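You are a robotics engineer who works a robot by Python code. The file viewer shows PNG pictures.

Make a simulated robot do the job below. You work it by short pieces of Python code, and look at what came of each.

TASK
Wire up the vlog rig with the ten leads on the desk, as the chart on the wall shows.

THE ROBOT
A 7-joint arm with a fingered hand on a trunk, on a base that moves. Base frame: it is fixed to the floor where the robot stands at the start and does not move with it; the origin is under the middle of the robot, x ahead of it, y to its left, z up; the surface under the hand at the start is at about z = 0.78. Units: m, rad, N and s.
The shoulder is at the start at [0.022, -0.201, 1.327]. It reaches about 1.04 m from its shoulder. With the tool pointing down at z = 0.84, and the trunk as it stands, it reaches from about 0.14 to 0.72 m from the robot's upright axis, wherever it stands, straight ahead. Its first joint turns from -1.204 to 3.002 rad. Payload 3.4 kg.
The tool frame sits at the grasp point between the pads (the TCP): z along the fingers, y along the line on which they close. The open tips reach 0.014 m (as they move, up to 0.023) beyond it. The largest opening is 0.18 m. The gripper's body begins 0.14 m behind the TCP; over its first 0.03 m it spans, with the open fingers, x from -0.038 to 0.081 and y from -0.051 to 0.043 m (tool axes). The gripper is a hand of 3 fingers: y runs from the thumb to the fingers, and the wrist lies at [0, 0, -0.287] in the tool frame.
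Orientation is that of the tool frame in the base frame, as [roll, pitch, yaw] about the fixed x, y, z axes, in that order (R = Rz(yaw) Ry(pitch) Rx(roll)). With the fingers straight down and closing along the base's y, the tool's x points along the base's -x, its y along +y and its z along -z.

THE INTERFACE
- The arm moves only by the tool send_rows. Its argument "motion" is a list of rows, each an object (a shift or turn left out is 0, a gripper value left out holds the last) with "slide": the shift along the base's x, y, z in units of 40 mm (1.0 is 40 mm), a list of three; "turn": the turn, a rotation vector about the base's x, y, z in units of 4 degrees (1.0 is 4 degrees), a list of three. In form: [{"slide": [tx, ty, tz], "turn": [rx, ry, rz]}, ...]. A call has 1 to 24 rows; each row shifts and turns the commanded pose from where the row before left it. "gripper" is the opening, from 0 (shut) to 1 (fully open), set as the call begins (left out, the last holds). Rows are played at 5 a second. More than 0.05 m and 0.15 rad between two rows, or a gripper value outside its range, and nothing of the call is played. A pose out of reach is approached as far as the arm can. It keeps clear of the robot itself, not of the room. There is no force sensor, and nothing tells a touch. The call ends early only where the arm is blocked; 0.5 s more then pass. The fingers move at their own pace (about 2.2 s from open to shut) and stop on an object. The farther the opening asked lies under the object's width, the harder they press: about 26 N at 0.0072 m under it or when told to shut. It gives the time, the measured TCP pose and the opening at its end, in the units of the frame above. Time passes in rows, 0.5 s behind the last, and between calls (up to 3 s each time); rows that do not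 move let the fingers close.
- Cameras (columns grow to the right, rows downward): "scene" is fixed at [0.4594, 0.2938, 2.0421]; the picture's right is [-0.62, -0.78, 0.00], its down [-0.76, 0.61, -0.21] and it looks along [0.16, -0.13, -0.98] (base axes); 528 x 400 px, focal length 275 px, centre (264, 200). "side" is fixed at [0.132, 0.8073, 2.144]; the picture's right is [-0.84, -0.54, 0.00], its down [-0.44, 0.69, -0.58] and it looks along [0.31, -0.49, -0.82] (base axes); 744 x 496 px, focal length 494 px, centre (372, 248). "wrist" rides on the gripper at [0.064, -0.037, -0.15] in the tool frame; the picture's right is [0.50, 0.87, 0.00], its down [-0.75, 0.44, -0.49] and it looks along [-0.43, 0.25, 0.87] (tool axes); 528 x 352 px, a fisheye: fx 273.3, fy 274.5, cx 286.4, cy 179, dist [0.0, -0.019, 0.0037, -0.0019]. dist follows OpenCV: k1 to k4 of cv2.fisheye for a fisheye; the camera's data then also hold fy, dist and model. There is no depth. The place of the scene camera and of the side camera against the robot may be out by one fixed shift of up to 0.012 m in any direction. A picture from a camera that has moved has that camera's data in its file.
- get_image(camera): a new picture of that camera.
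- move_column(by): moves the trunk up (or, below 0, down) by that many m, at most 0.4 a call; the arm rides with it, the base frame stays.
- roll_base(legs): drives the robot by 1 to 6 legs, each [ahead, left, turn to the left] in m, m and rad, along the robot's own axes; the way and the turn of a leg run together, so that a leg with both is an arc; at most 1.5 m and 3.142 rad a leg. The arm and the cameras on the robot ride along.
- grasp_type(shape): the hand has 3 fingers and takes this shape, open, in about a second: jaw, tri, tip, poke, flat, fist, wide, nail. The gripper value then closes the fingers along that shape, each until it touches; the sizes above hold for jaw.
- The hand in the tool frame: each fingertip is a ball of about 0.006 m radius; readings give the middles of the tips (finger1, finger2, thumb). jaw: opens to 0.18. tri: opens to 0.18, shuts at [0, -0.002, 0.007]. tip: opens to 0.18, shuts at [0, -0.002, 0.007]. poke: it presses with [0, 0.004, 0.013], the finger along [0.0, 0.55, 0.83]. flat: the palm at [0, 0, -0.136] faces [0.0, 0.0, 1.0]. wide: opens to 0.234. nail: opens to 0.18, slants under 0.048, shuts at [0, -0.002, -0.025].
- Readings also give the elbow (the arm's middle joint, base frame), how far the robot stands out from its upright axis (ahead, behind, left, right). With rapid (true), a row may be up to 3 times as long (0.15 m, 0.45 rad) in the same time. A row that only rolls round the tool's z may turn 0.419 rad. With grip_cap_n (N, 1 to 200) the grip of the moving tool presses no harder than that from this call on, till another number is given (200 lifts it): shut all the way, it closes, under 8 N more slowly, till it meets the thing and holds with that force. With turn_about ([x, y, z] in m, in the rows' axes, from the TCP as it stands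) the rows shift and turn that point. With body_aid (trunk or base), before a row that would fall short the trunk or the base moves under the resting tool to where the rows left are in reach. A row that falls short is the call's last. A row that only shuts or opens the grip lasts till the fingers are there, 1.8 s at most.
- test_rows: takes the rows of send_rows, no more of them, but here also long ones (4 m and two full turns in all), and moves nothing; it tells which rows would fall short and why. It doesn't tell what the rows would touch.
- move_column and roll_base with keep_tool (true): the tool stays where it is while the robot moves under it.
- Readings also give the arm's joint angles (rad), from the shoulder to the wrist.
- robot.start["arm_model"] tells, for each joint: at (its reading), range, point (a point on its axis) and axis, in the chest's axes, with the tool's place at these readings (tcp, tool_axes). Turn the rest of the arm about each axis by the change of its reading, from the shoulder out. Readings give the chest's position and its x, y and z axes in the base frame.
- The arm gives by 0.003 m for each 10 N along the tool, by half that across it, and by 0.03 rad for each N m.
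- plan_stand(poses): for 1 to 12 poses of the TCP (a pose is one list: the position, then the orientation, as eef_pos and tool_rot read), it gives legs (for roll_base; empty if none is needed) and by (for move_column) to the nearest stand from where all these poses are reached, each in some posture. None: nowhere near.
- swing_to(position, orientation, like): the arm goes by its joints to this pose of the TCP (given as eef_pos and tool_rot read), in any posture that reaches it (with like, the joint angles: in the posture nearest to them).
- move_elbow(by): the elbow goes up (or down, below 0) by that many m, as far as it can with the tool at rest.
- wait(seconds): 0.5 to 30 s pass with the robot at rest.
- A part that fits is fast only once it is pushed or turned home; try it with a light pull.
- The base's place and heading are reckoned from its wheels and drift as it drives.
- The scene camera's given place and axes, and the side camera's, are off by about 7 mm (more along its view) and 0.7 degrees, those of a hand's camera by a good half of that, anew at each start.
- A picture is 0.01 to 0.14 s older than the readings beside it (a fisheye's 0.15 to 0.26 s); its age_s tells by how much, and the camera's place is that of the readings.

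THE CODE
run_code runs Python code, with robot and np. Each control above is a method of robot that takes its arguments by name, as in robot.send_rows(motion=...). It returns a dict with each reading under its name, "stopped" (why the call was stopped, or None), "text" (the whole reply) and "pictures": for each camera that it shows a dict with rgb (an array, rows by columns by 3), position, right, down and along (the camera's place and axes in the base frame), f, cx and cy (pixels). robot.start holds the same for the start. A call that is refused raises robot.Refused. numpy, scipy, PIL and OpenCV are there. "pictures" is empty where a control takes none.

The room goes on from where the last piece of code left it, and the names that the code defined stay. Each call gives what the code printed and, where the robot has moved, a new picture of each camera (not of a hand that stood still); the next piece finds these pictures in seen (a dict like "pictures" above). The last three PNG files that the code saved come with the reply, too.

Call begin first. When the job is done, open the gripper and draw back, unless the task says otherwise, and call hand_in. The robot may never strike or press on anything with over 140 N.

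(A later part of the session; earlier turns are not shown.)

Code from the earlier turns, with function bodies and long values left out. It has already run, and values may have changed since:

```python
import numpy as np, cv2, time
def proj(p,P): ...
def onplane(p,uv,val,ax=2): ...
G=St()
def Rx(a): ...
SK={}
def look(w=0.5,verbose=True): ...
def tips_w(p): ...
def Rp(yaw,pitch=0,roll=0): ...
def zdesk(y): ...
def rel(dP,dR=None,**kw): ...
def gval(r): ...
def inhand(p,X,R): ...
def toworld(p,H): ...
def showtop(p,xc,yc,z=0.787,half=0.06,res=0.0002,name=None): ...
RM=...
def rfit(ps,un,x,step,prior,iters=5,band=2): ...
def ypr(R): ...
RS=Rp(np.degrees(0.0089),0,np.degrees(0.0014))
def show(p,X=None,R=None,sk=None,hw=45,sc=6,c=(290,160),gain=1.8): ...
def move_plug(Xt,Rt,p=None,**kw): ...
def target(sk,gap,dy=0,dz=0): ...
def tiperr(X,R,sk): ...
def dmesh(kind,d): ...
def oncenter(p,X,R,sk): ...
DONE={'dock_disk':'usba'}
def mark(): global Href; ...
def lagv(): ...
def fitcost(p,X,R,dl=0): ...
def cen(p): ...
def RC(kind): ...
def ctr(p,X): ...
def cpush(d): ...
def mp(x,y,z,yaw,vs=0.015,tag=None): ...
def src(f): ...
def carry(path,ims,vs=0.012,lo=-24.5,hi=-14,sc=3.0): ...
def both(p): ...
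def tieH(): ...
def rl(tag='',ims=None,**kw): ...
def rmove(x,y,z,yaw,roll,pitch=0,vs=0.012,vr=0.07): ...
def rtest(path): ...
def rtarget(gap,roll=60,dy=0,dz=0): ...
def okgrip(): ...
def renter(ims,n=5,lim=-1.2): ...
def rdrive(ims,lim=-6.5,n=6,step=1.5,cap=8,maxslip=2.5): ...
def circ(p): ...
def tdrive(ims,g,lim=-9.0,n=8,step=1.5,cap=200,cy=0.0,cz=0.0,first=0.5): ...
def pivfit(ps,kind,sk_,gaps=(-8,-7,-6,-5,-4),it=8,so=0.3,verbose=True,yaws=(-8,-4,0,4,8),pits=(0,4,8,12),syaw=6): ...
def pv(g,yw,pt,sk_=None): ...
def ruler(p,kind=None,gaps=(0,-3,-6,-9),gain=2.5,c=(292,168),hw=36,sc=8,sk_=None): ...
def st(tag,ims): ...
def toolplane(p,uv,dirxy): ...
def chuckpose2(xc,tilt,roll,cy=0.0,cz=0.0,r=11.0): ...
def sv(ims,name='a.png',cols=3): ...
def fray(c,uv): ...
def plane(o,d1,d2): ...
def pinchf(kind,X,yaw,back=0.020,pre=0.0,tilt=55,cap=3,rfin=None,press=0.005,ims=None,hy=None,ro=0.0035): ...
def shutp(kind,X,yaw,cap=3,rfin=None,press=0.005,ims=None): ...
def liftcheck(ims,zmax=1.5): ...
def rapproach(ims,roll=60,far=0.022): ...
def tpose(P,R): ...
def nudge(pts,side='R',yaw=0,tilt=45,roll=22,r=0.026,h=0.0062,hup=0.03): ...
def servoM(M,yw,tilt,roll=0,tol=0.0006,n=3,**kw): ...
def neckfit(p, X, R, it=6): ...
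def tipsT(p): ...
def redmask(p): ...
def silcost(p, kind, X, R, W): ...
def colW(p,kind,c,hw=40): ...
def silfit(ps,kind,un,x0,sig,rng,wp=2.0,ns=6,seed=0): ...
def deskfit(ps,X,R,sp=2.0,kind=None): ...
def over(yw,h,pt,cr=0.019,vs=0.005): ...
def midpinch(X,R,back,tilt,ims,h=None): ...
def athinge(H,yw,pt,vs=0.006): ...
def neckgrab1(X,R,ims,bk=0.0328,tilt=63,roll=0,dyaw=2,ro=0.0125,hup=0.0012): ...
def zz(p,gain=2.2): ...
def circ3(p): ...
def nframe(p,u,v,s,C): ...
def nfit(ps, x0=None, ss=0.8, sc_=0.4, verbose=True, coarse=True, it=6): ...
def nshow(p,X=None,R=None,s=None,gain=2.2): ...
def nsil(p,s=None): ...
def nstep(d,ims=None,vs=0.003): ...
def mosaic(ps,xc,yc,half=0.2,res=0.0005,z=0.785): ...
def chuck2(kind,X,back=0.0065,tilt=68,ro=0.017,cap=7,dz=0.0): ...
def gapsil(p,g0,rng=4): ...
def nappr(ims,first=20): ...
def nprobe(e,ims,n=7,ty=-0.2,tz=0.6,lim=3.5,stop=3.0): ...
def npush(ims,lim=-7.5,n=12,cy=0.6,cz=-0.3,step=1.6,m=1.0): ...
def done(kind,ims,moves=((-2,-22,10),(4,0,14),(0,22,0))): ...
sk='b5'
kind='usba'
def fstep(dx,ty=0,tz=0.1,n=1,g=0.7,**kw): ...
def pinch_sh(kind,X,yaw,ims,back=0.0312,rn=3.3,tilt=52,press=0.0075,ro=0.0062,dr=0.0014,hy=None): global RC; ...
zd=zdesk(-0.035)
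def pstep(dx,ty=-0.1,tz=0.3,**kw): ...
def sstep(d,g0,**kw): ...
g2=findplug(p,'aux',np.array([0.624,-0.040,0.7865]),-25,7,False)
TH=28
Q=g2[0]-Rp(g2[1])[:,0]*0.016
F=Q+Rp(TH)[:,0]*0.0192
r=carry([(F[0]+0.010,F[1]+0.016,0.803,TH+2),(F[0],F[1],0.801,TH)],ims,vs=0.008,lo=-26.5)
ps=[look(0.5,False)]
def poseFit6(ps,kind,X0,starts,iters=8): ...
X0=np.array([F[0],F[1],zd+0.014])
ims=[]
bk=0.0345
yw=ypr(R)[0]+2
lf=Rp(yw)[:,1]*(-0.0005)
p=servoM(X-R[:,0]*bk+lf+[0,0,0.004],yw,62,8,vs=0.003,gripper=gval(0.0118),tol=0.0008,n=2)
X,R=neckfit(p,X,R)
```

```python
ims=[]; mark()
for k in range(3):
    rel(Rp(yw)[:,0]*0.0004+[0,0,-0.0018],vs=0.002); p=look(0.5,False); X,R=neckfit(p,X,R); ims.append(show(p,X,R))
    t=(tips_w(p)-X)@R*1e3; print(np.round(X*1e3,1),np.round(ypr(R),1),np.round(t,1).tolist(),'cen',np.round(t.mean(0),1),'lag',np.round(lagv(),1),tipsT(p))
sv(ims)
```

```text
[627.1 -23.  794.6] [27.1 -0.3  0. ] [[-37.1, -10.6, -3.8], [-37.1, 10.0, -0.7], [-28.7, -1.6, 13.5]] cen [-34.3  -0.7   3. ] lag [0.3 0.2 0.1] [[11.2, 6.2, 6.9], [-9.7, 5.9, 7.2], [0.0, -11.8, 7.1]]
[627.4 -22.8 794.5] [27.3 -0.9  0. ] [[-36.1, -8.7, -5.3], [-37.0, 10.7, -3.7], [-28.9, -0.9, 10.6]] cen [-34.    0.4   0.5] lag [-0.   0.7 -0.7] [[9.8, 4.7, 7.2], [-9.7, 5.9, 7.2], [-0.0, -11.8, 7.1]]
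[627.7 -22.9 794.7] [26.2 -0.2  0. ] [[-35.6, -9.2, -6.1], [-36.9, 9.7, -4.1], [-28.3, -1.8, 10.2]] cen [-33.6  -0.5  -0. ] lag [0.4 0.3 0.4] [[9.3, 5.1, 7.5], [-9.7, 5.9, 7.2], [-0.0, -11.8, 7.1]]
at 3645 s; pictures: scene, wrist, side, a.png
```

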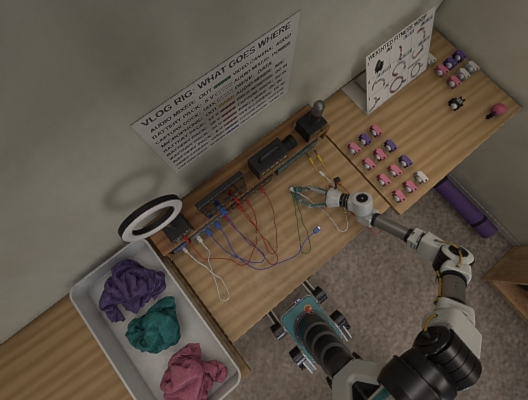

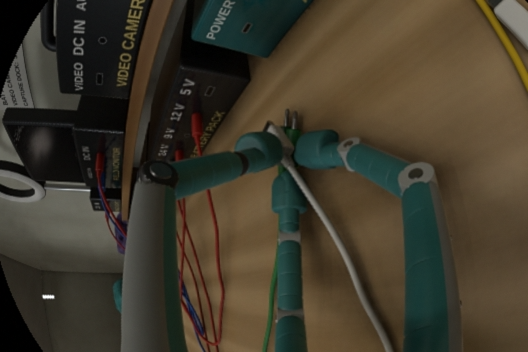

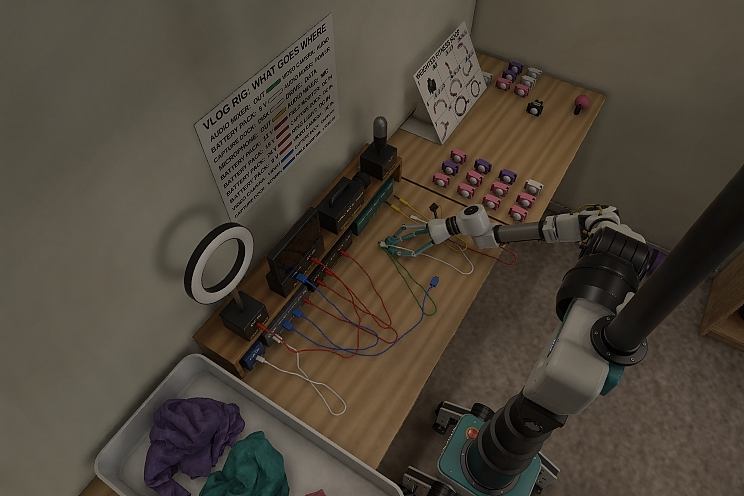

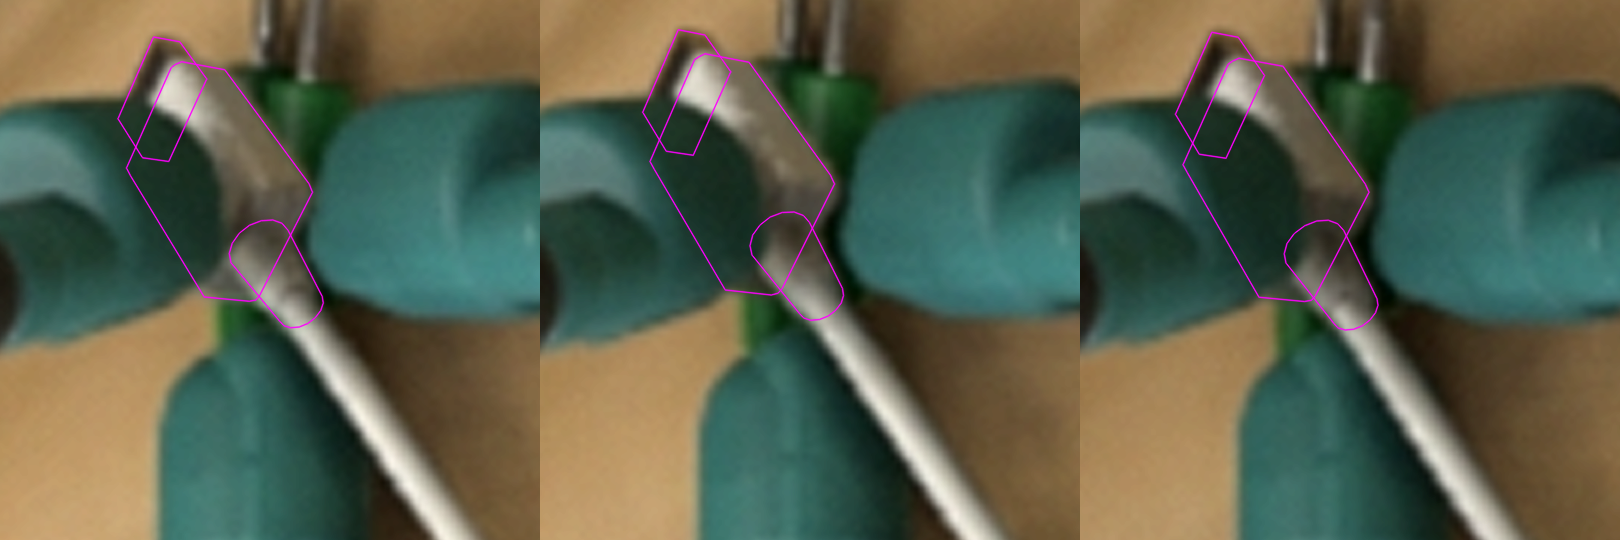

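```python
ims=[]
rel([0,0,-0.0008],gripper=gval(0.0083),grip_cap_n=4,hold=4); p=look(0.5,False); X,R=neckfit(p,X,R); ims.append(show(p,X,R,c=(280,145),hw=30,sc=9,gain=2.5))
t=(tips_w(p)-X)@R*1e3; print(np.round(X*1e3,1),np.round(ypr(R),1),np.round(t,1).tolist(),'cen',np.round(t.mean(0),1),G.r['width'],tipsT(p))
rel([0,0,0.0008],gripper=0,grip_cap_n=6,hold=4); p=look(0.5,False); X,R=neckfit(p,X,R); ims.append(show(p,X,R,c=(280,145),hw=30,sc=9,gain=2.5)); p_pick=p
t=(tips_w(p)-X)@R*1e3; print(np.round(X*1e3,1),np.round(ypr(R),1),np.round(t,1).tolist(),'cen',np.round(t.mean(0),1),G.r['width'],tipsT(p))
G.H=inhand(p,X,R); H0=G.H
rel([0,0,0.008],vs=0.003); p=look(0.5,False); Xh,Rh=toworld(p,G.H); ims.append(show(p,Xh,Rh,c=(280,145),hw=30,sc=9,gain=2.5)); print(G.r['width'],tipsT(p)); sv(ims)
```

```text
[625.5 -23.  794.6] [30.6 -1.8  0. ] [[-32.9, -6.0, -5.6], [-34.0, 10.3, -5.1], [-30.2, -0.2, 4.4]] cen [-32.4   1.3  -2.1] 0.0059 [[7.8, 2.7, 7.2], [-8.4, 5.1, 6.4], [0.5, -6.5, 5.4]]
[624.9 -23.2 794.8] [29.9 -1.3  0. ] [[-32.1, -6.7, -5.5], [-32.5, 8.0, -3.9], [-29.4, -0.8, 4.5]] cen [-31.3   0.2  -1.6] 0.0052 [[7.8, 2.7, 7.2], [-6.9, 3.5, 6.7], [0.5, -6.5, 5.4]]
0.0056 [[7.8, 2.7, 7.2], [-8.4, 3.8, 7.3], [0.5, -6.5, 5.4]]
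at 3650 s; pictures: scene, wrist, side, a.png
```

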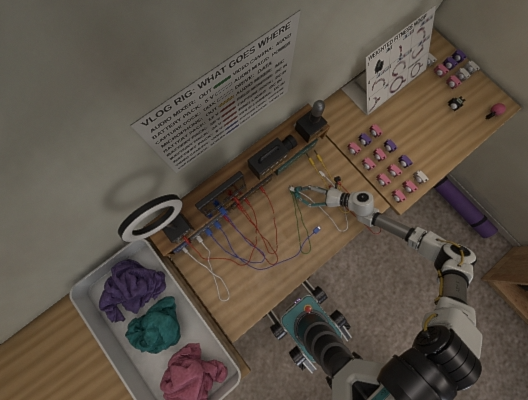

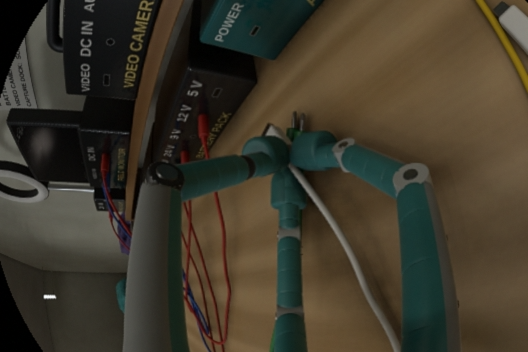

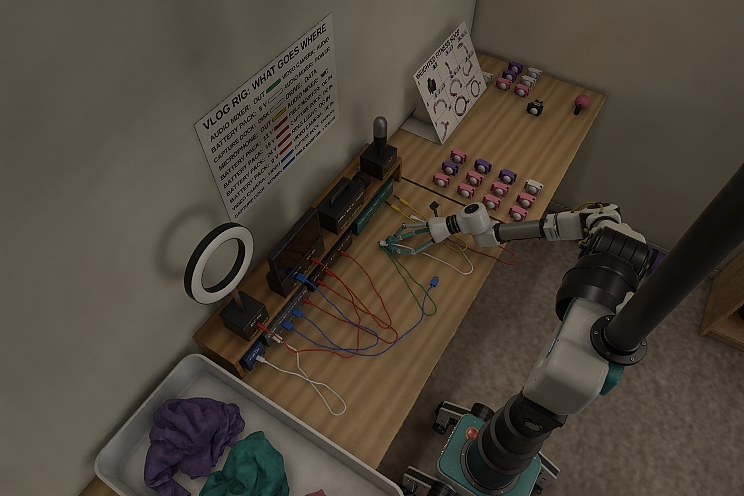

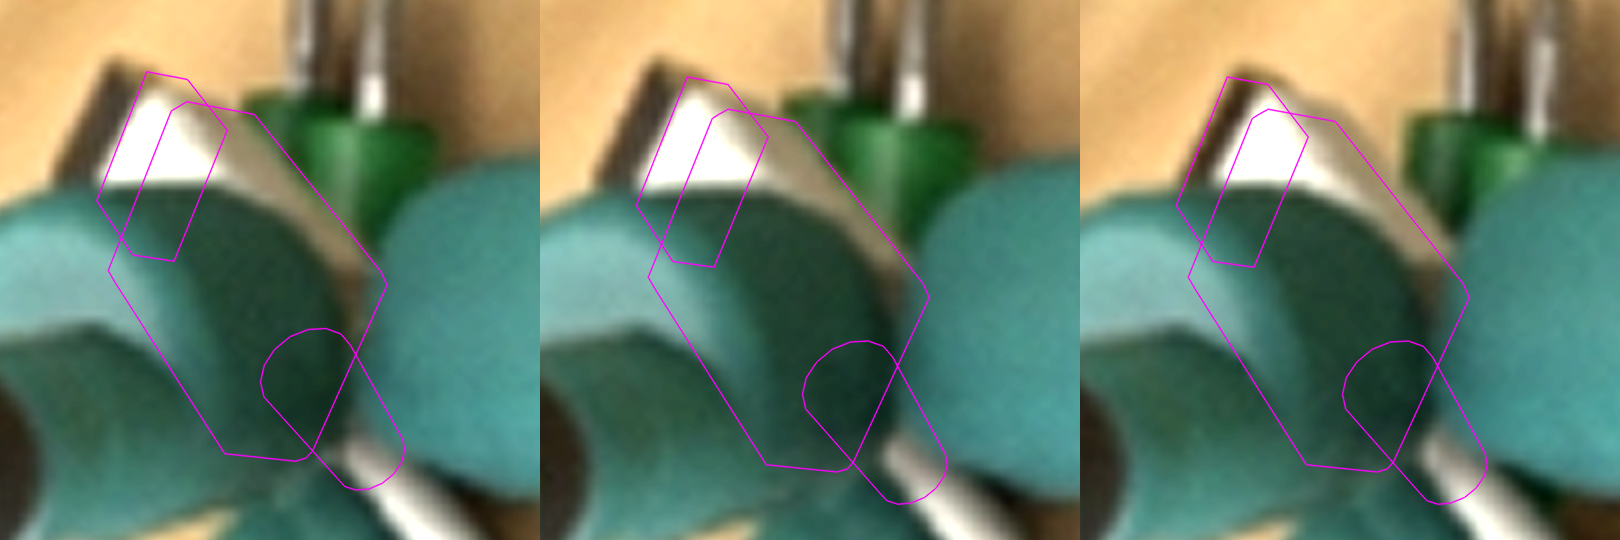

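```python
def nun(p,x):
    X,R=nframe(p,x[0],x[1],x[2],G.Cn+np.array([x[3],x[4],0])*1e-3); return X,R@Rx(x[6])
def nfit6(p,grid=None,ss=0.4,sc_=0.4,sr=3,it=7,verbose=True):
    x0=np.array(G.xn,float); kind=G.kind
    if grid is not None:
        cs=[(fitcost(p,*nun(p,x0+np.array([a,b,0,0,0,0,0])),0.1),a,b) for a in grid for b in grid]; _,a,b=min(cs); x0[:2]+=[a,b]
    xp=np.array([x0[0],x0[1],G.sn,0,0,0.1,x0[6]])
    x,sd,c,_=rfit([p],lambda x:(dmesh(kind,x[5]),)+nun(p,x),x0,np.array([.5,.5,.3,.25,.25,.2,1.5]),lambda x:(x-xp)/[5,5,ss,sc_,sc_,0.06,sr],it)
    G.xn=x; X,R=nun(p,x); G.H=inhand(p,X,R); G.cost=c
    if verbose: print('nfit6',np.round(x,2),'sd',np.round(sd,2),'c %.2f'%c)
    return X,R
ims=[]; G.kind='usba'
X0=np.array([0.6275,-0.0229,zd+0.0136]); best=[]
for a in(-2,0,2,4):
  for b in(-2,0,2):
    for yw_ in(24,27,30):
        X=X0+Rp(27)@np.array([a,b,0])*1e-3; best.append((fitcost(p_pick,X,Rp(yw_),0.1),a,b,yw_))
best.sort(); print(best[:3]); _,a,b,yw_=best[0]
X,R=neckfit(p_pick,X0+Rp(27)@np.array([a,b,0])*1e-3,Rp(yw_)); t=(tips_w(p_pick)-X)@R*1e3; print(np.round(X*1e3,1),np.round(ypr(R),1),np.round(t,1).tolist(),'cen',np.round(t.mean(0),1),G.cost); ims.append(show(p_pick,X,R,c=(280,145),hw=30,sc=9,gain=2.5))
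Hx,HR=inhand(p_pick,X,R); s=(Hx[2]-0.0066)/HR[2,0]; Cn=Hx-HR[:,0]*s; print('s',s,'Cn',Cn,circ3(p_pick),'u,v',np.degrees(np.arctan2(HR[0,0],HR[2,0])),np.degrees(np.arctan2(-HR[1,0],HR[2,0])))
sv(ims)
```

```text
[(0.44604334235191345, 4, 2, 30), (0.4584169089794159, 4, 2, 27), (0.4676685333251953, 4, 2, 24)]
[630.4 -18.8 794.6] [33.  -0.6  0. ] [[-39.4, -5.6, -5.1], [-39.0, 9.0, -3.5], [-36.3, 0.1, 4.9]] cen [-38.3   1.2  -1.2] 0.5318408065967346
s 0.03746763027019612 Cn [ 0.0014 -0.0017  0.0066] (array([0.0004, 0.0011, 0.0066]), np.float64(0.007652130733942833)) u,v -5.289145497240374 26.61457853695642
at 3650 s; pictures: a.png
```

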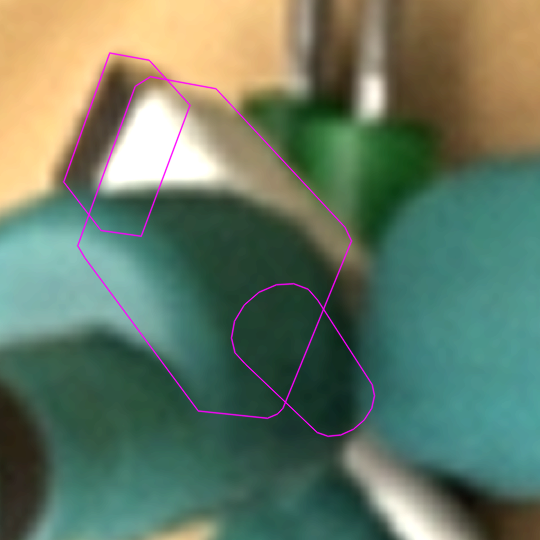

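```python
from scipy.optimize import least_squares
ims=[]; apex=np.array([0,-7.6,3.9])*1e-3
# rest frame: height known
uv=np.array([250+155/9,115+92/9]); A=onplane(p_pick,uv[None],zd+0.0136+0.0039)[0]; C=p_pick['Pt']+p_pick['Rt']@np.array([0.0006,0.0006,0.0066])
for k in range(5):
    X=A-R@apex; d=X-C; yw_=np.degrees(np.arctan2(d[1],d[0])); R=Rp(yw_,np.degrees(np.arctan2(d[2],np.hypot(d[0],d[1]))))
print(np.round(X*1e3,1),np.round(ypr(R),1),'s',np.linalg.norm(d)); ims.append(show(p_pick,X,R,c=(280,145),hw=30,sc=9,gain=2.5))
G.Cn=np.array([0.0006,0.0006,0.0066]); G.sn=np.linalg.norm(d)*1e3
uv=np.array([250+182/9,115+92/9])
def f(x): X,R=nun(p,np.r_[x,G.sn,0,0,0.1,-8]); return proj(p,X+R@apex).ravel()-uv
x=least_squares(f,[0,25]).x; G.xn=np.r_[x,G.sn,0,0,0.1,-8]; X,R=nun(p,G.xn); print(np.round(G.xn,1),np.round(ypr(R),1)); ims.append(show(p,X,R,c=(280,145),hw=30,sc=9,gain=2.5))
X,R=nfit6(p); print(np.round(ypr(R),1)); ims.append(show(p,X,R,c=(280,145),hw=30,sc=9,gain=2.5)); sv(ims)
```

```text
[627.7 -21.3 794.8] [30.   2.7  0. ] s 0.03491816696362927
[-1.4 26.5 34.9  0.   0.   0.1 -8. ] [29.6 -1.3  0.1]
nfit6 [-3.16 23.24 36.23  0.13 -1.8   0.18 -1.49] sd [0.2  0.14 0.25 0.12 0.15 0.03 0.41] c 0.40
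[31.7 -4.3  6.9]
at 3650 s; pictures: a.png
```

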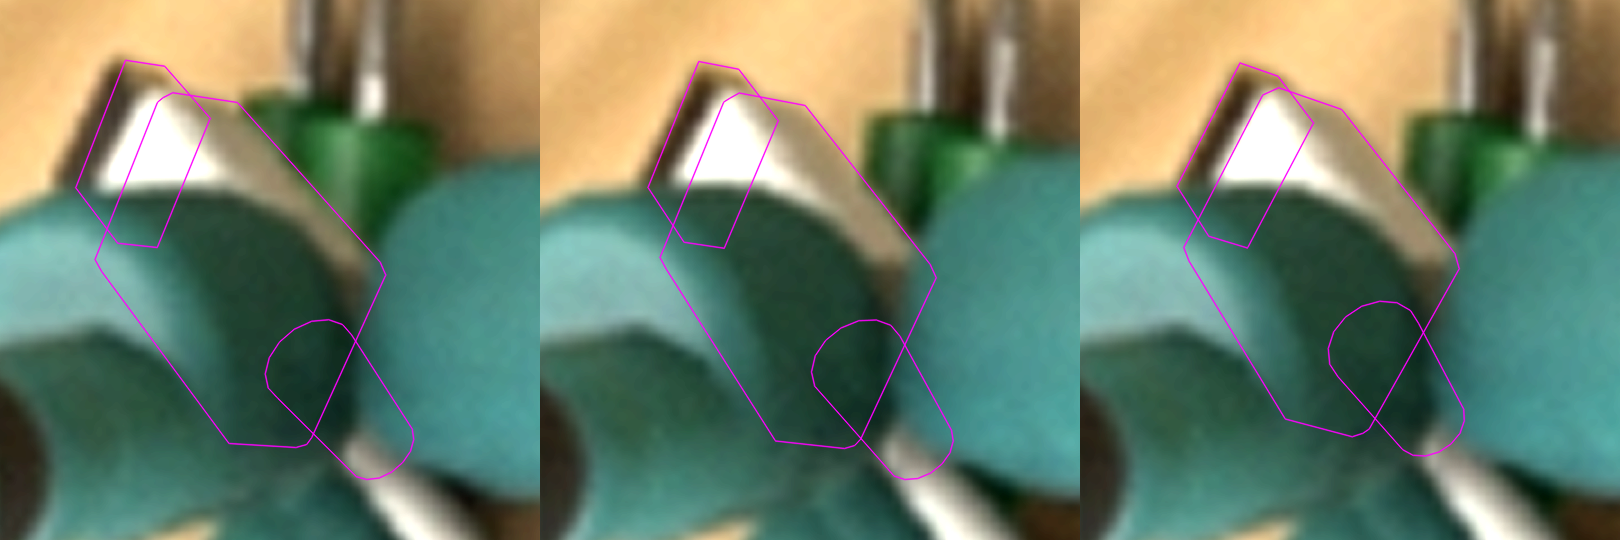

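```python
ims=[]; G.sn=35.6; G.Cn=np.array([0.0006,-0.0003,0.0066]); G.xn[4]=-0.7
rel([0,0,0],grip_cap_n=7,hold=1)
def nm(x,y,z,yaw,vs=0.01,**kw):
    move_plug(np.array([x,y,z]),Rp(yaw),vs=vs,vr=0.05); p=look(0.5,False); X,R=nfit6(p,**kw); print('   at',np.round(X*1e3,1),np.round(ypr(R),1),G.r['width'],tipsT(p)); return p,X,R
for q in ((0.650,0.0,0.812,18),(0.672,0.030,0.816,6),(0.684,0.040,0.816,0.5)):
    p,X,R=nm(*q,grid=(-3,-1.5,0,1.5,3)); ims.append(show(p,X,R,sk,c=(280,140),hw=30,sc=9,gain=2.5))
    if G.r['width']<0.001: break
sv(ims)
```

```text
nfit6 [-3.82 23.26 35.96 -0.23 -0.47  0.13 -0.23] sd [0.39 0.5  0.31 0.18 0.24 0.05 0.66] c 0.22
   at [648.9  -0.  811.5] [18.5  0.1  1.2] 0.0056 [[7.8, 2.7, 7.2], [-6.8, 3.5, 6.8], [0.5, -6.5, 5.4]]
nfit6 [-4.67 23.98 35.47 -0.36 -0.03  0.15 -1.01] sd [0.4  0.49 0.3  0.2  0.23 0.05 0.6 ] c 0.18
   at [671.6  30.8 816.2] [ 7.   0.5 -0.9] 0.0056 [[7.8, 2.7, 7.2], [-6.8, 3.5, 6.8], [0.5, -6.5, 5.4]]
nfit6 [-5.61 23.17 35.64 -0.26 -0.22  0.18 -1.42] sd [0.32 0.49 0.3  0.17 0.21 0.05 0.66] c 0.19
   at [683.5  40.7 815.7] [ 1.3 -0.5 -0.3] 0.0056 [[7.8, 2.7, 7.2], [-6.8, 3.5, 6.8], [0.5, -6.5, 5.4]]
at 3657 s; pictures: scene, wrist, side, a.png
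```

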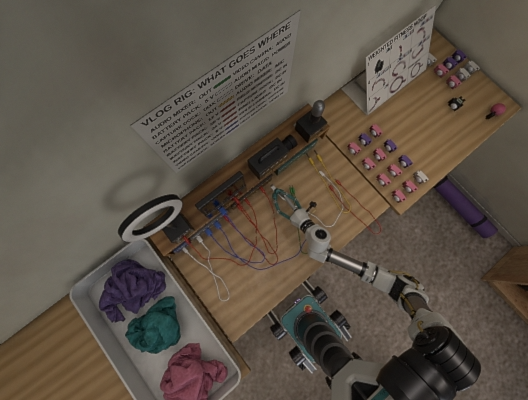

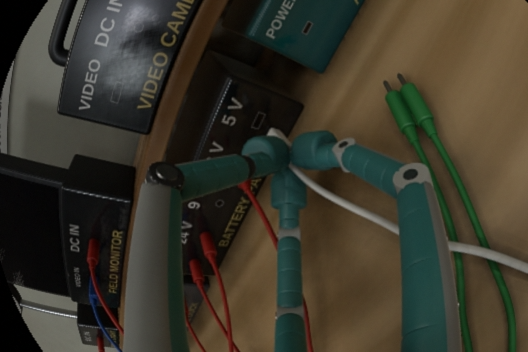

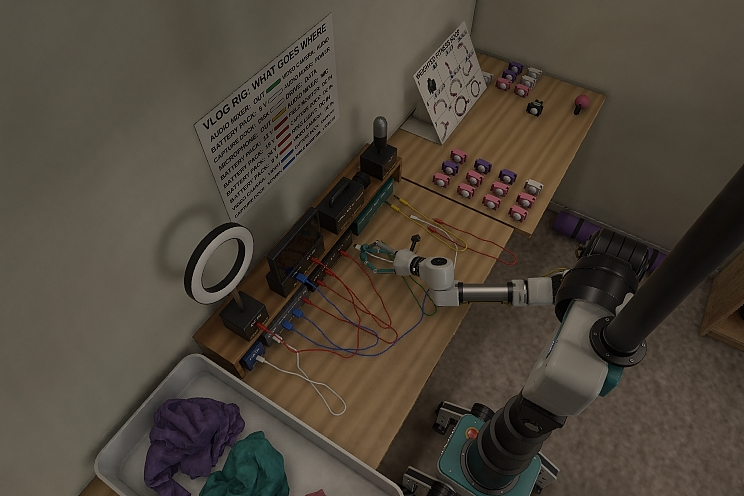

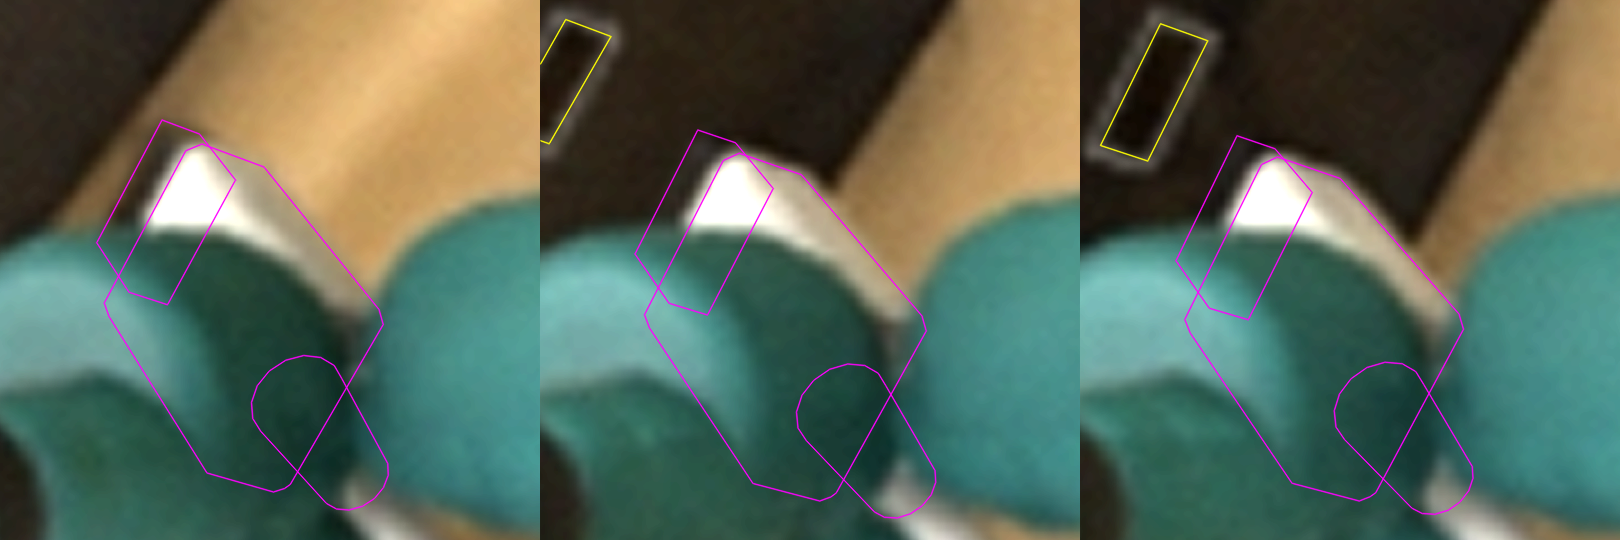

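```python
print(G.r['elbow'],G.r['joint angles']); ims=[]
def fn(d,vs=0.002,**kw):
    rel(RS@np.array(d)*1e-3,vs=vs,**kw); p=look(0.5,False); X,R=nfit6(p,verbose=False); e=tiperr(X,R,sk)
    print(np.round(d,1),'| x',np.round(G.xn[[0,1,2,6]],1),'tip',np.round(e,1),'oc',np.round(oncenter(p,X,R,sk)[[0,1,3]],1),np.round(ypr(RS.T@R),1),'cen',np.round(cen(p),1),'lag',np.round(lagv(),1),G.r['width'],'c %.2f'%G.cost); return p,X,R,e
move_plug(*target(sk,0.008),vs=0.006,vr=0.04); p=look(0.5,False); mark(); p,X,R,e=fn([0,0,0])
p,X,R,e=fn([-4-e[0],-e[1],-e[2]],vs=0.003)
for k in range(4):
    p,X,R,e=fn([min(1.2,max(-2.0-e[0],0)),-e[1]*0.7,-e[2]*0.7])
    if e[0]>-2.6 and np.abs(e[1:]).max()<0.35: break
ims.append(show(p,X,R,sk,c=(280,140),hw=30,sc=9,gain=2.5)); sv(ims)
```

```text
[0.0435, -0.0578, 0.9712] [-0.017, 0.445, -0.482, 1.616, -0.681, -0.545, -1.901]
[0 0 0] | x [-5.4 23.8 35.4 -0.9] tip [-7.3 -0.8 -0.8] oc [-7.8 -1.   0.6] [0.  0.4 0.6] cen [-51.9  -1.   -1.4] lag [ 0.1 -0.2 -0.6] 0.0056 c 0.19
[3.3 0.8 0.8] | x [-5.1 25.2 35.5 -1.7] tip [-4.1 -0.6  1.5] oc [-1.5  0.2 -3.1] [-0.4  1.8 -0.4] cen [-48.5  -0.5   0.5] lag [ 0.1 -0.7  0.5] 0.0056 c 0.29
[ 1.2  0.4 -1.1] | x [-4.7 25.9 34.8 -2.1] tip [-3.4  0.3  1.4] oc [-1.8  0.9 -2. ] [-0.8  2.5 -0.9] cen [-47.1   0.7  -0.2] lag [0.3 0.2 0.8] 0.0056 c 0.30
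[ 1.2 -0.2 -1. ] | x [-5.5 24.8 35.3 -2.1] tip [-2.6  0.3 -0.7] oc [-3.8 -0.1  1.5] [ 0.   1.4 -0.8] cen [-46.8   0.3  -1.7] lag [-0.6  0.   0.3] 0.0056 c 0.27
[ 0.6 -0.2  0.5] | x [-5.5 24.9 35.5 -1.9] tip [-1.6 -0.4 -0.4] oc [-1.8 -0.5  0.2] [ 0.   1.5 -0.6] cen [-46.1  -0.5  -1.3] lag [-0.4 -0.6  0.2] 0.0056 c 0.29
[0.  0.3 0.3] | x [-5.2 24.5 35.5 -1.7] tip [-1.6  0.6  0.1] oc [-2.   0.5  0.5] [-0.2  1.  -0.3] cen [-46.1   0.7  -0.7] lag [-0.5  0.3  0.5] 0.0056 c 0.32
at 3664 s; pictures: scene, wrist, side, a.png
```

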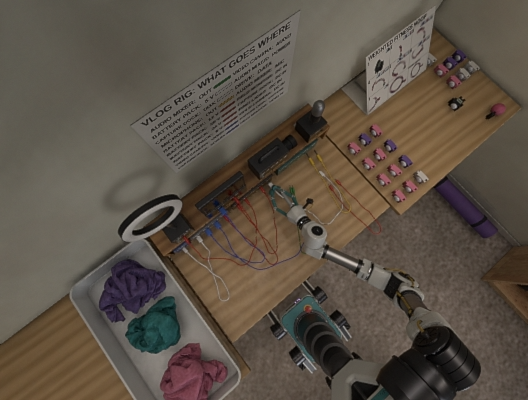

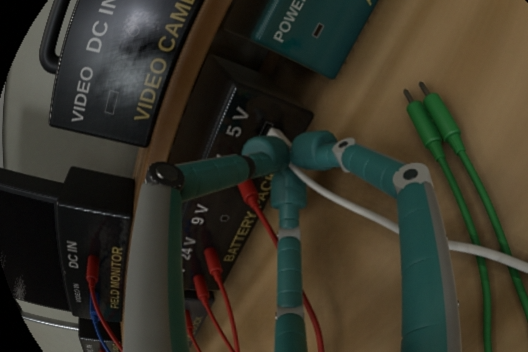

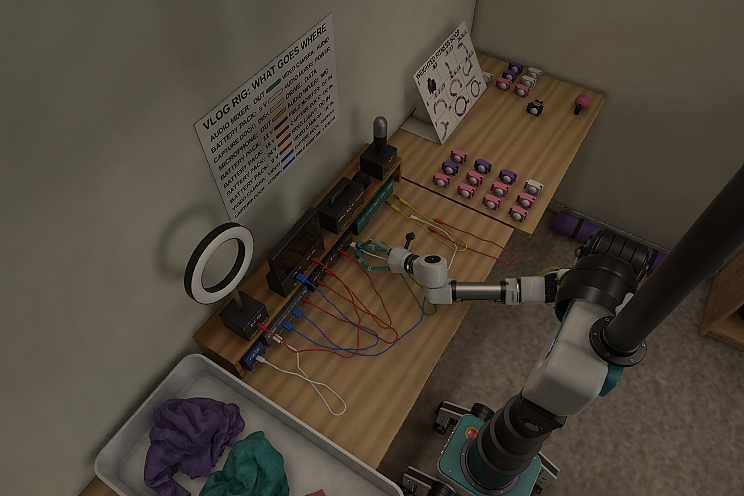

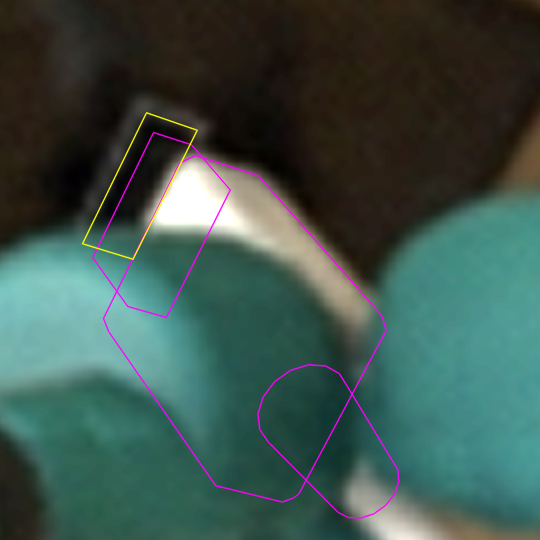

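```python
ims=[]; mark(); u0=G.xn[:2].copy()
for k in range(6):
    p,X,R,e=fn([0.9,np.clip(-e[1]*0.5,-0.3,0.3),np.clip(-e[2]*0.5,-0.3,0.3)]); ims.append(show(p,X,R,sk,c=(280,140),hw=30,sc=9,gain=2.5))
    if np.linalg.norm(G.xn[:2]-u0)>3 or lagv()[0]<-1.8 or e[0]>2.5: break
sv(ims[-3:])
```

```text
[ 0.9 -0.3 -0. ] | x [-5.5 24.2 35.3 -2.5] tip [-0.2  0.4  0.1] oc [-0.4  0.4  0.3] [ 0.1  0.8 -1.1] cen [-44.6   0.4  -0.6] lag [0.7 0.  0.1] 0.0056 c 0.23
[ 0.9 -0.2 -0. ] | x [-5.5 24.2 35.1 -2.4] tip [-0.3  0.3  0.1] oc [-0.4  0.3  0.1] [ 0.   0.8 -1.1] cen [-44.5   0.3  -0.6] lag [-0.2  0.2  0.2] 0.0056 c 0.26
[ 0.9 -0.2 -0.1] | x [-5.5 24.3 35.4 -2.3] tip [ 1.1  0.3 -0.9] oc [-0.4 -0.2  1.8] [ 0.   0.9 -0.9] cen [-43.3   0.2  -1.2] lag [ 0.2  0.3 -0.4] 0.0057 c 0.28
[ 0.9 -0.1  0.3] | x [-6.  23.  35.5 -1.5] tip [ 2.3  0.5 -1.6] oc [-0.3 -0.3  3.1] [ 0.6 -0.3 -0. ] cen [-42.3   0.2  -1.7] lag [ 0.2  0.3 -1.1] 0.0056 c 0.28
[ 0.9 -0.2  0.3] | x [-7.1 22.4 35.7 -0.5] tip [ 2.7  0.5 -1.5] oc [ 0.3 -0.3  2.9] [ 1.7 -0.9  1. ] cen [-42.6  -0.4  -0.7] lag [-0.4 -0.2 -0.6] 0.0064 c 0.30
at 3670 s; pictures: scene, wrist, side, a.png
```

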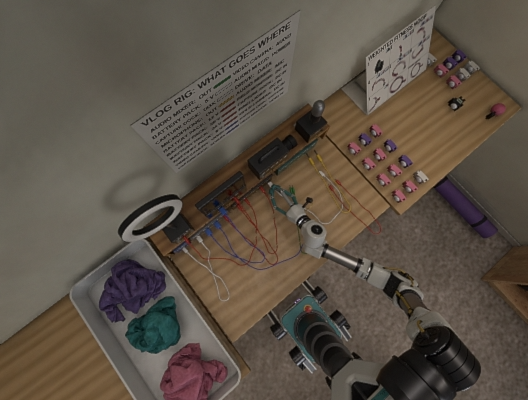

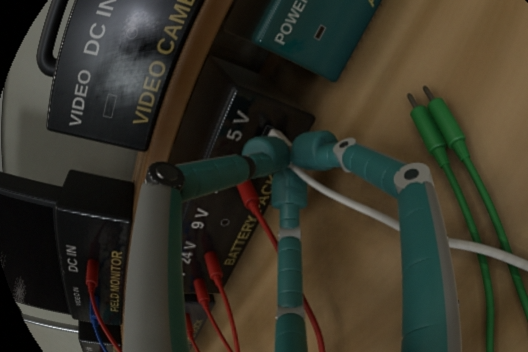

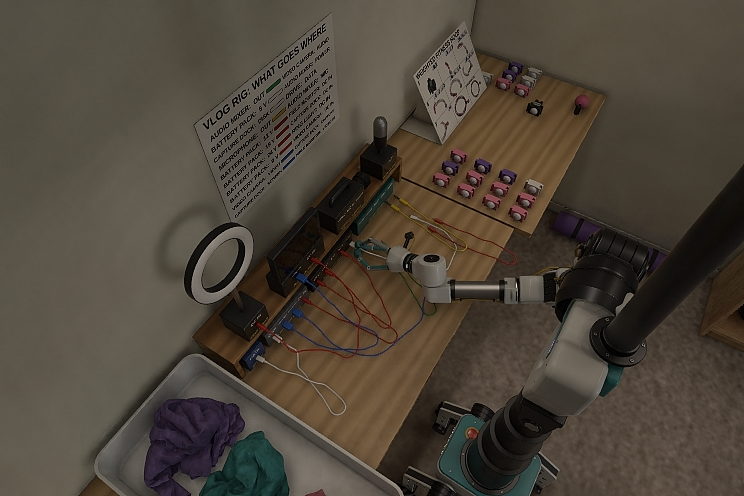

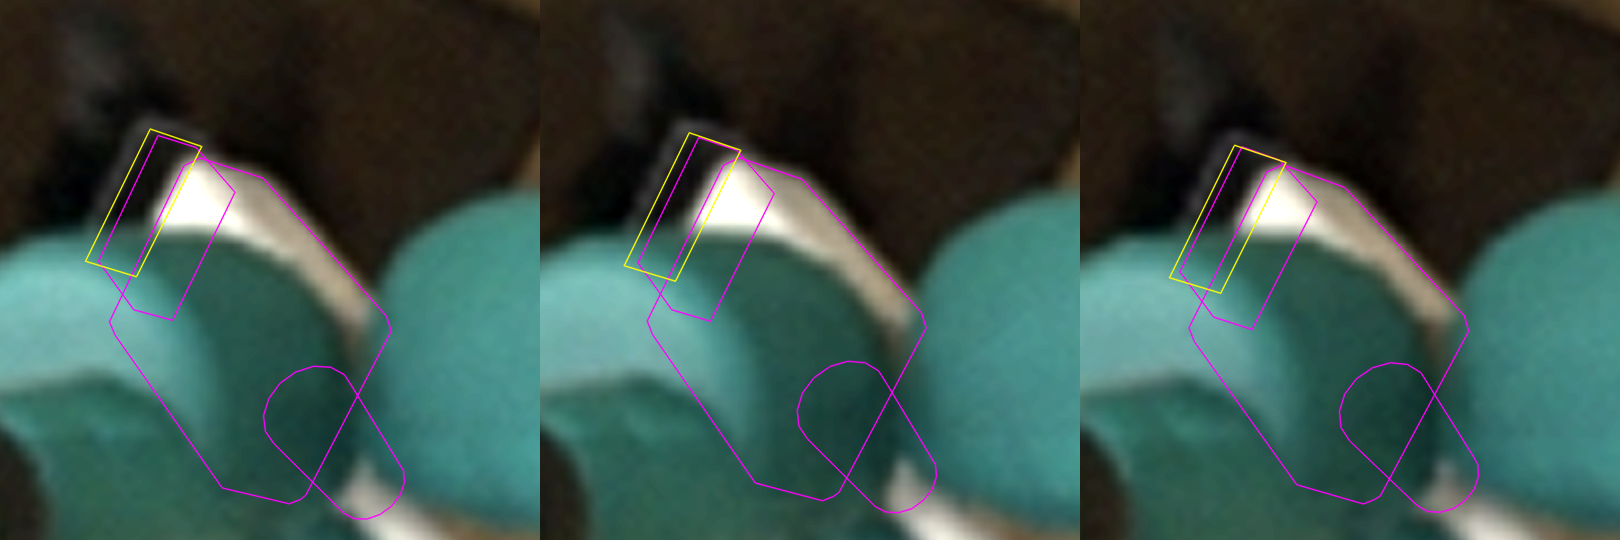

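```python
ims=[]; g=-8.6
def seat1(p,g):
    kind=G.kind; rnd=RM[kind]['rnd']
    def un(x): return dmesh(kind,x[5]),SK[sk]+RS@x[:3]*1e-3,RS@Rp(x[3],x[4],x[6])
    c0=[(fitcost(p,*un(np.array([g+d,0,0,0,0,0.1,0]))[1:],0.1)+0.003*abs(d),d) for d in(-1,0,1,2,3,4,5,6) if g+d<0.3]
    x0=np.array([g+min(c0)[1],0,0,0,0,0.12,0]); x,sd,c,As=rfit([p],un,x0,np.array([.25,.25,.25,1,1,.2,1.5]),lambda x:(x-x0)/np.array([3,.3,.3,2,2,.08,0.01 if rnd else 2]),6)
    return x,un(x)[1],un(x)[2],c
for k in range(10):
    c=cen(G.p); p=cpush([1.3,np.clip(0.2-c[1],-1,1)*0.6,np.clip(-0.3-c[2],-1,1)*0.6]); x,X,R,cs=seat1(p,g); g=x[0]; print('     gap',np.round(x,1),'c %.2f'%cs,tipsT(p)); ims.append(show(p,X,R,sk,c=(280,140),hw=30,sc=9,gain=2.5))
    if lagv()[0]<-7 or abs(x[3])>5 or abs(x[4])>5: break
sv(ims[::-2][:6][::-1])
```

```text
[1.3 0.4 0.2] cen [-41.1   1.1  -0.2] lag [-0.7  0.7  0.3] w 0.0044
     gap [-6.5 -0.  -0.1 -3.6  5.7  0.1  0.6] c 0.24 [[6.9, 3.6, 6.9], [-6.8, 3.5, 6.8], [-0.1, -5.7, 6.0]]
at 3671 s; pictures: scene, wrist, side, a.png
```

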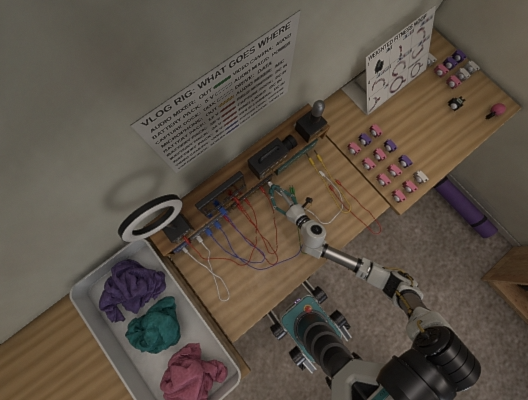

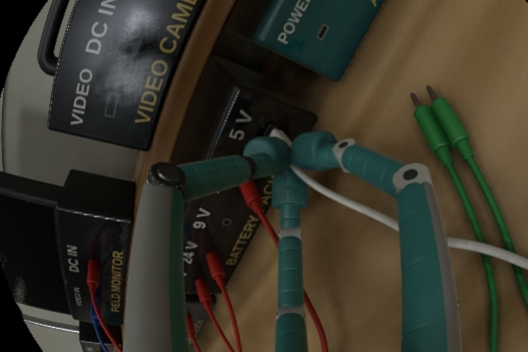

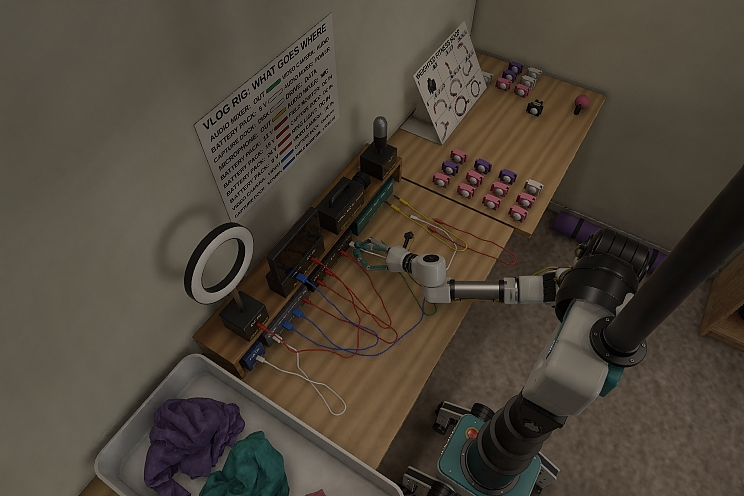

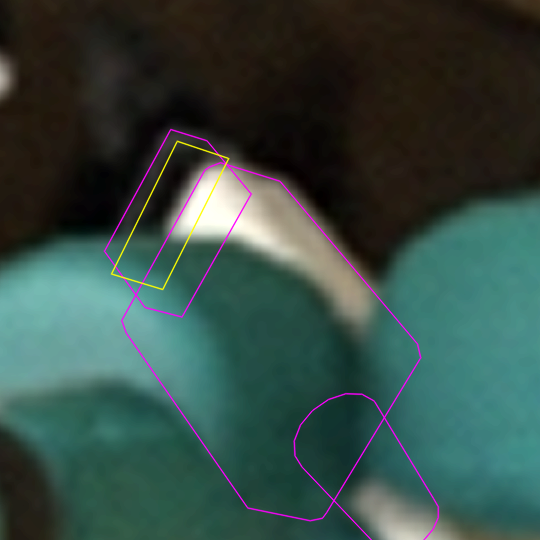

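```python
ims=[]
for k in range(12):
    c=cen(G.p); p=cpush([1.4,np.clip(0.3-c[1],-1,1)*0.6,np.clip(-0.2-c[2],-1,1)*0.6]); ims.append(show(p,None,None,sk,c=(280,140),hw=30,sc=9,gain=2.5))
    if lagv()[0]<-7.5 or tipsT(p)[2][1]>-2.5: break
print(tipsT(p)); sv(ims[::-2][:6][::-1])
```

```text
[ 1.4 -0.5  0. ] cen [-40.6   0.7  -0.3] lag [-1.3  0.7 -0.2] w 0.0055
[ 1.4 -0.2  0.1] cen [-39.9   0.8   0.1] lag [-2.1  1.   0.2] w 0.0054
[ 1.4 -0.3 -0.2] cen [-38.9   0.4  -0.9] lag [-2.4  1.1  0.1] w 0.0055
[ 1.4 -0.1  0.4] cen [-38.1  -0.3  -1.2] lag [-2.8  0.7 -0.6] w 0.0063
[1.4 0.4 0.6] cen [-37.2  -0.6  -0.7] lag [-2.8  0.2 -0.3] w 0.0067
[1.4 0.5 0.3] cen [-33.4  -0.4   0.8] lag [-0.5 -0.4  0.2] w 0.0068
[ 1.4  0.4 -0.6] cen [-33.1  -0.1  -0.1] lag [-1.8 -0.5  0.3] w 0.0066
[ 1.4  0.2 -0.1] cen [-33.   -0.1  -0.3] lag [-3.1 -0.7  0.2] w 0.0066
[1.4 0.2 0.1] cen [-33.3  -0.2  -0.5] lag [-4.3 -1.   0.1] w 0.0068
[1.4 0.3 0.2] cen [-33.2   0.3  -0.8] lag [-5.3 -1.2  0.2] w 0.0076
[1.4 0.  0.4] cen [-33.    0.5  -0.8] lag [-6.5 -1.  -0.2] w 0.0075
[ 1.4 -0.1  0.4] cen [-33.1   0.5  -0.9] lag [-7.5 -0.5 -0.2] w 0.0077
[[7.0, 5.5, 6.0], [-5.9, 6.3, 6.2], [0.5, -3.2, 4.2]]
at 3683 s; pictures: scene, wrist, side, a.png
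```

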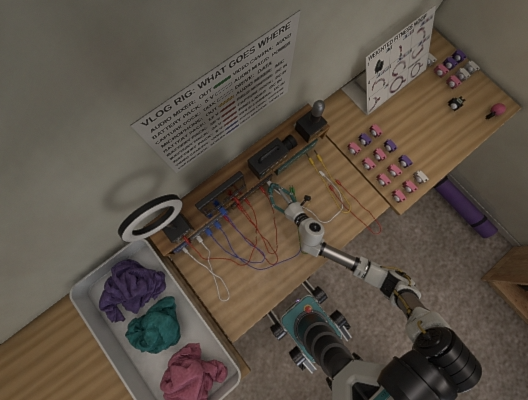

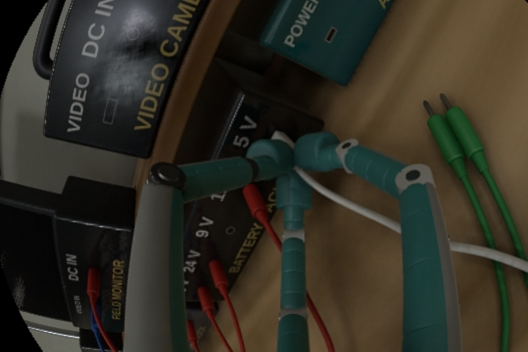

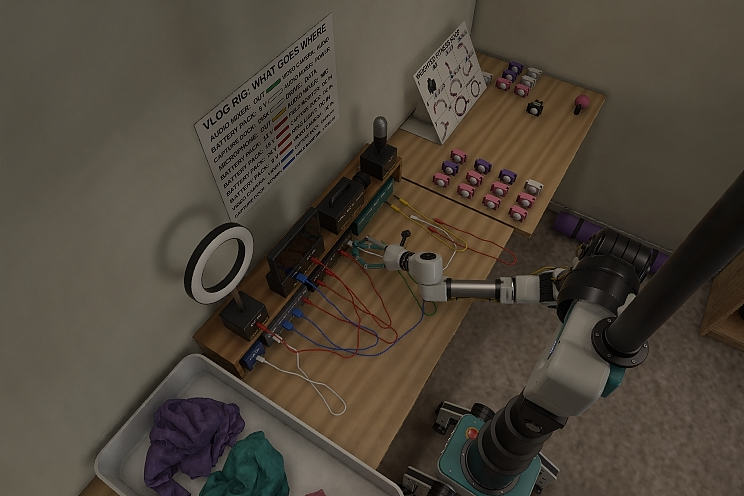

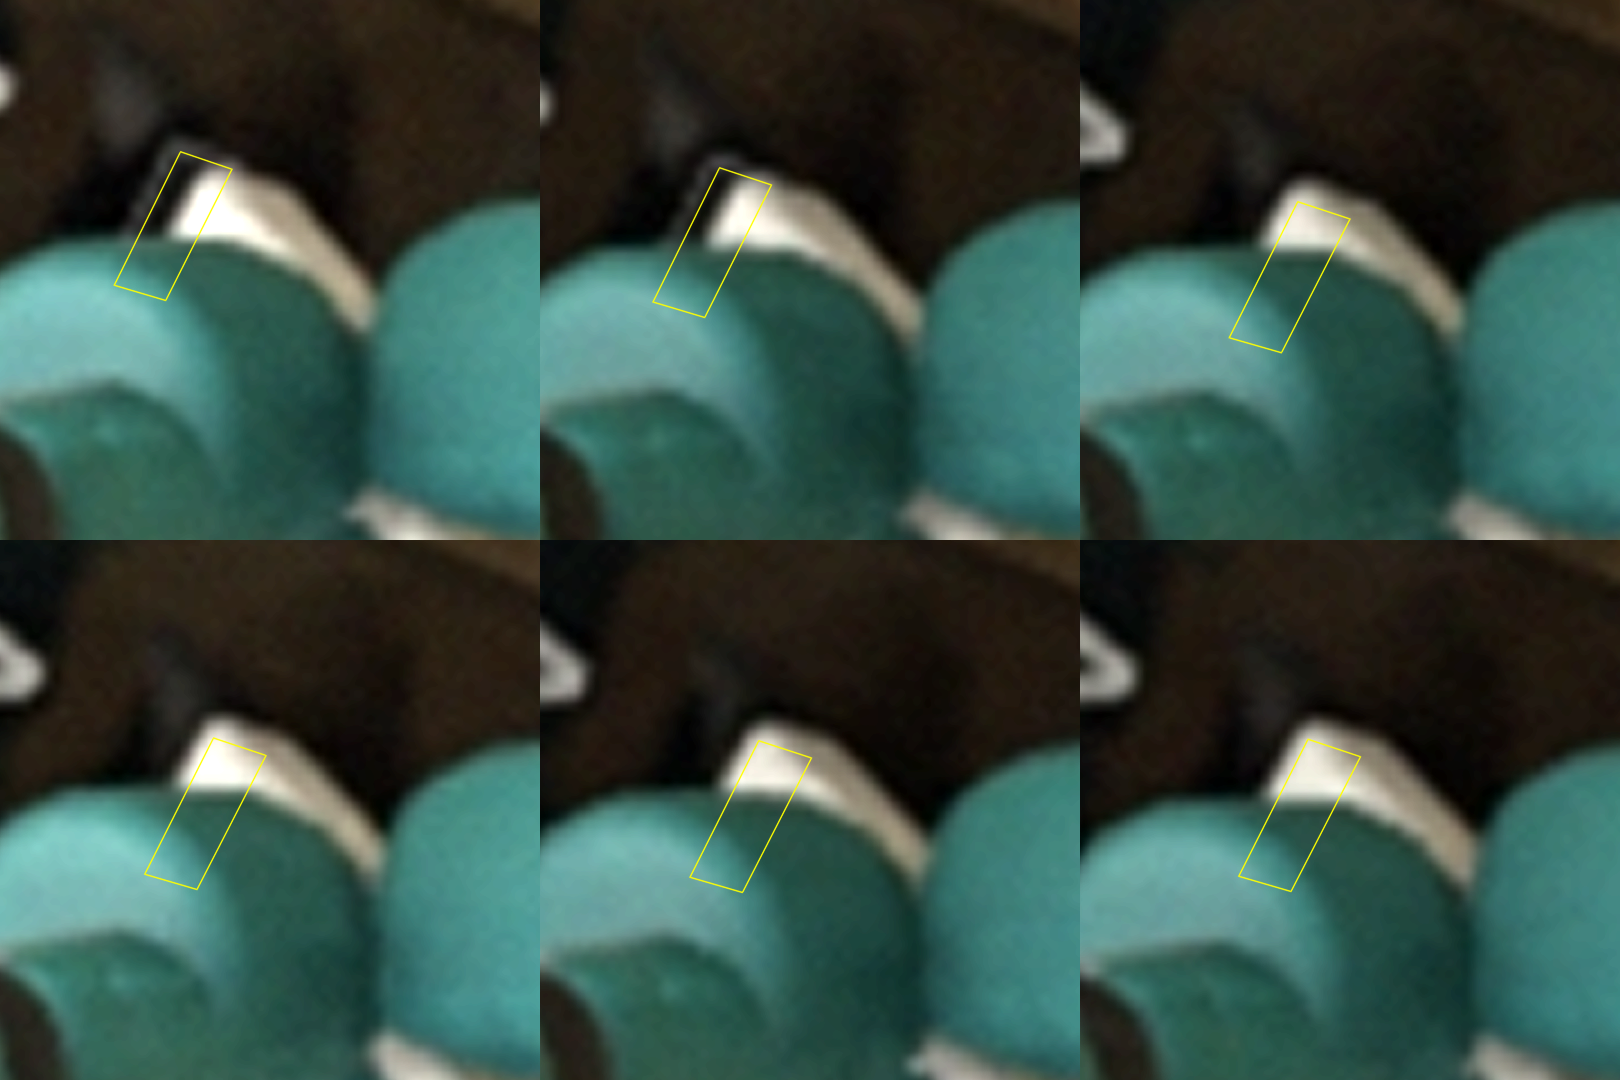

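```python
ims=[]; done('usba',ims); sv(ims)
print(DONE)
```

```text
[-7.5 -0.5 -0.2] cen [-33.7   0.3   0.3] lag [-1.  -0.1  0.3] w 0.0068
b5 body front (gap,y,z) [-0.41  0.21 -0.01] ypr [ 1.6 -2.7  1.9] dl 0.25 cost 0.15
{'dock_disk': 'usba', 'drv_data': 'usbc', 'dock_screen': 'hdmi', 'dock_cap': 'hdmi', 'dock_dc': 'dc', 'b19': 'dc', 'mon_vid': 'hdmi', 'b24': 'dc', 'ring_dc': 'dc', 'mon_dc': 'dc', 'b12': 'dc', 'b5': 'usba'}
at 3692 s; pictures: scene, wrist, side, a.png
```

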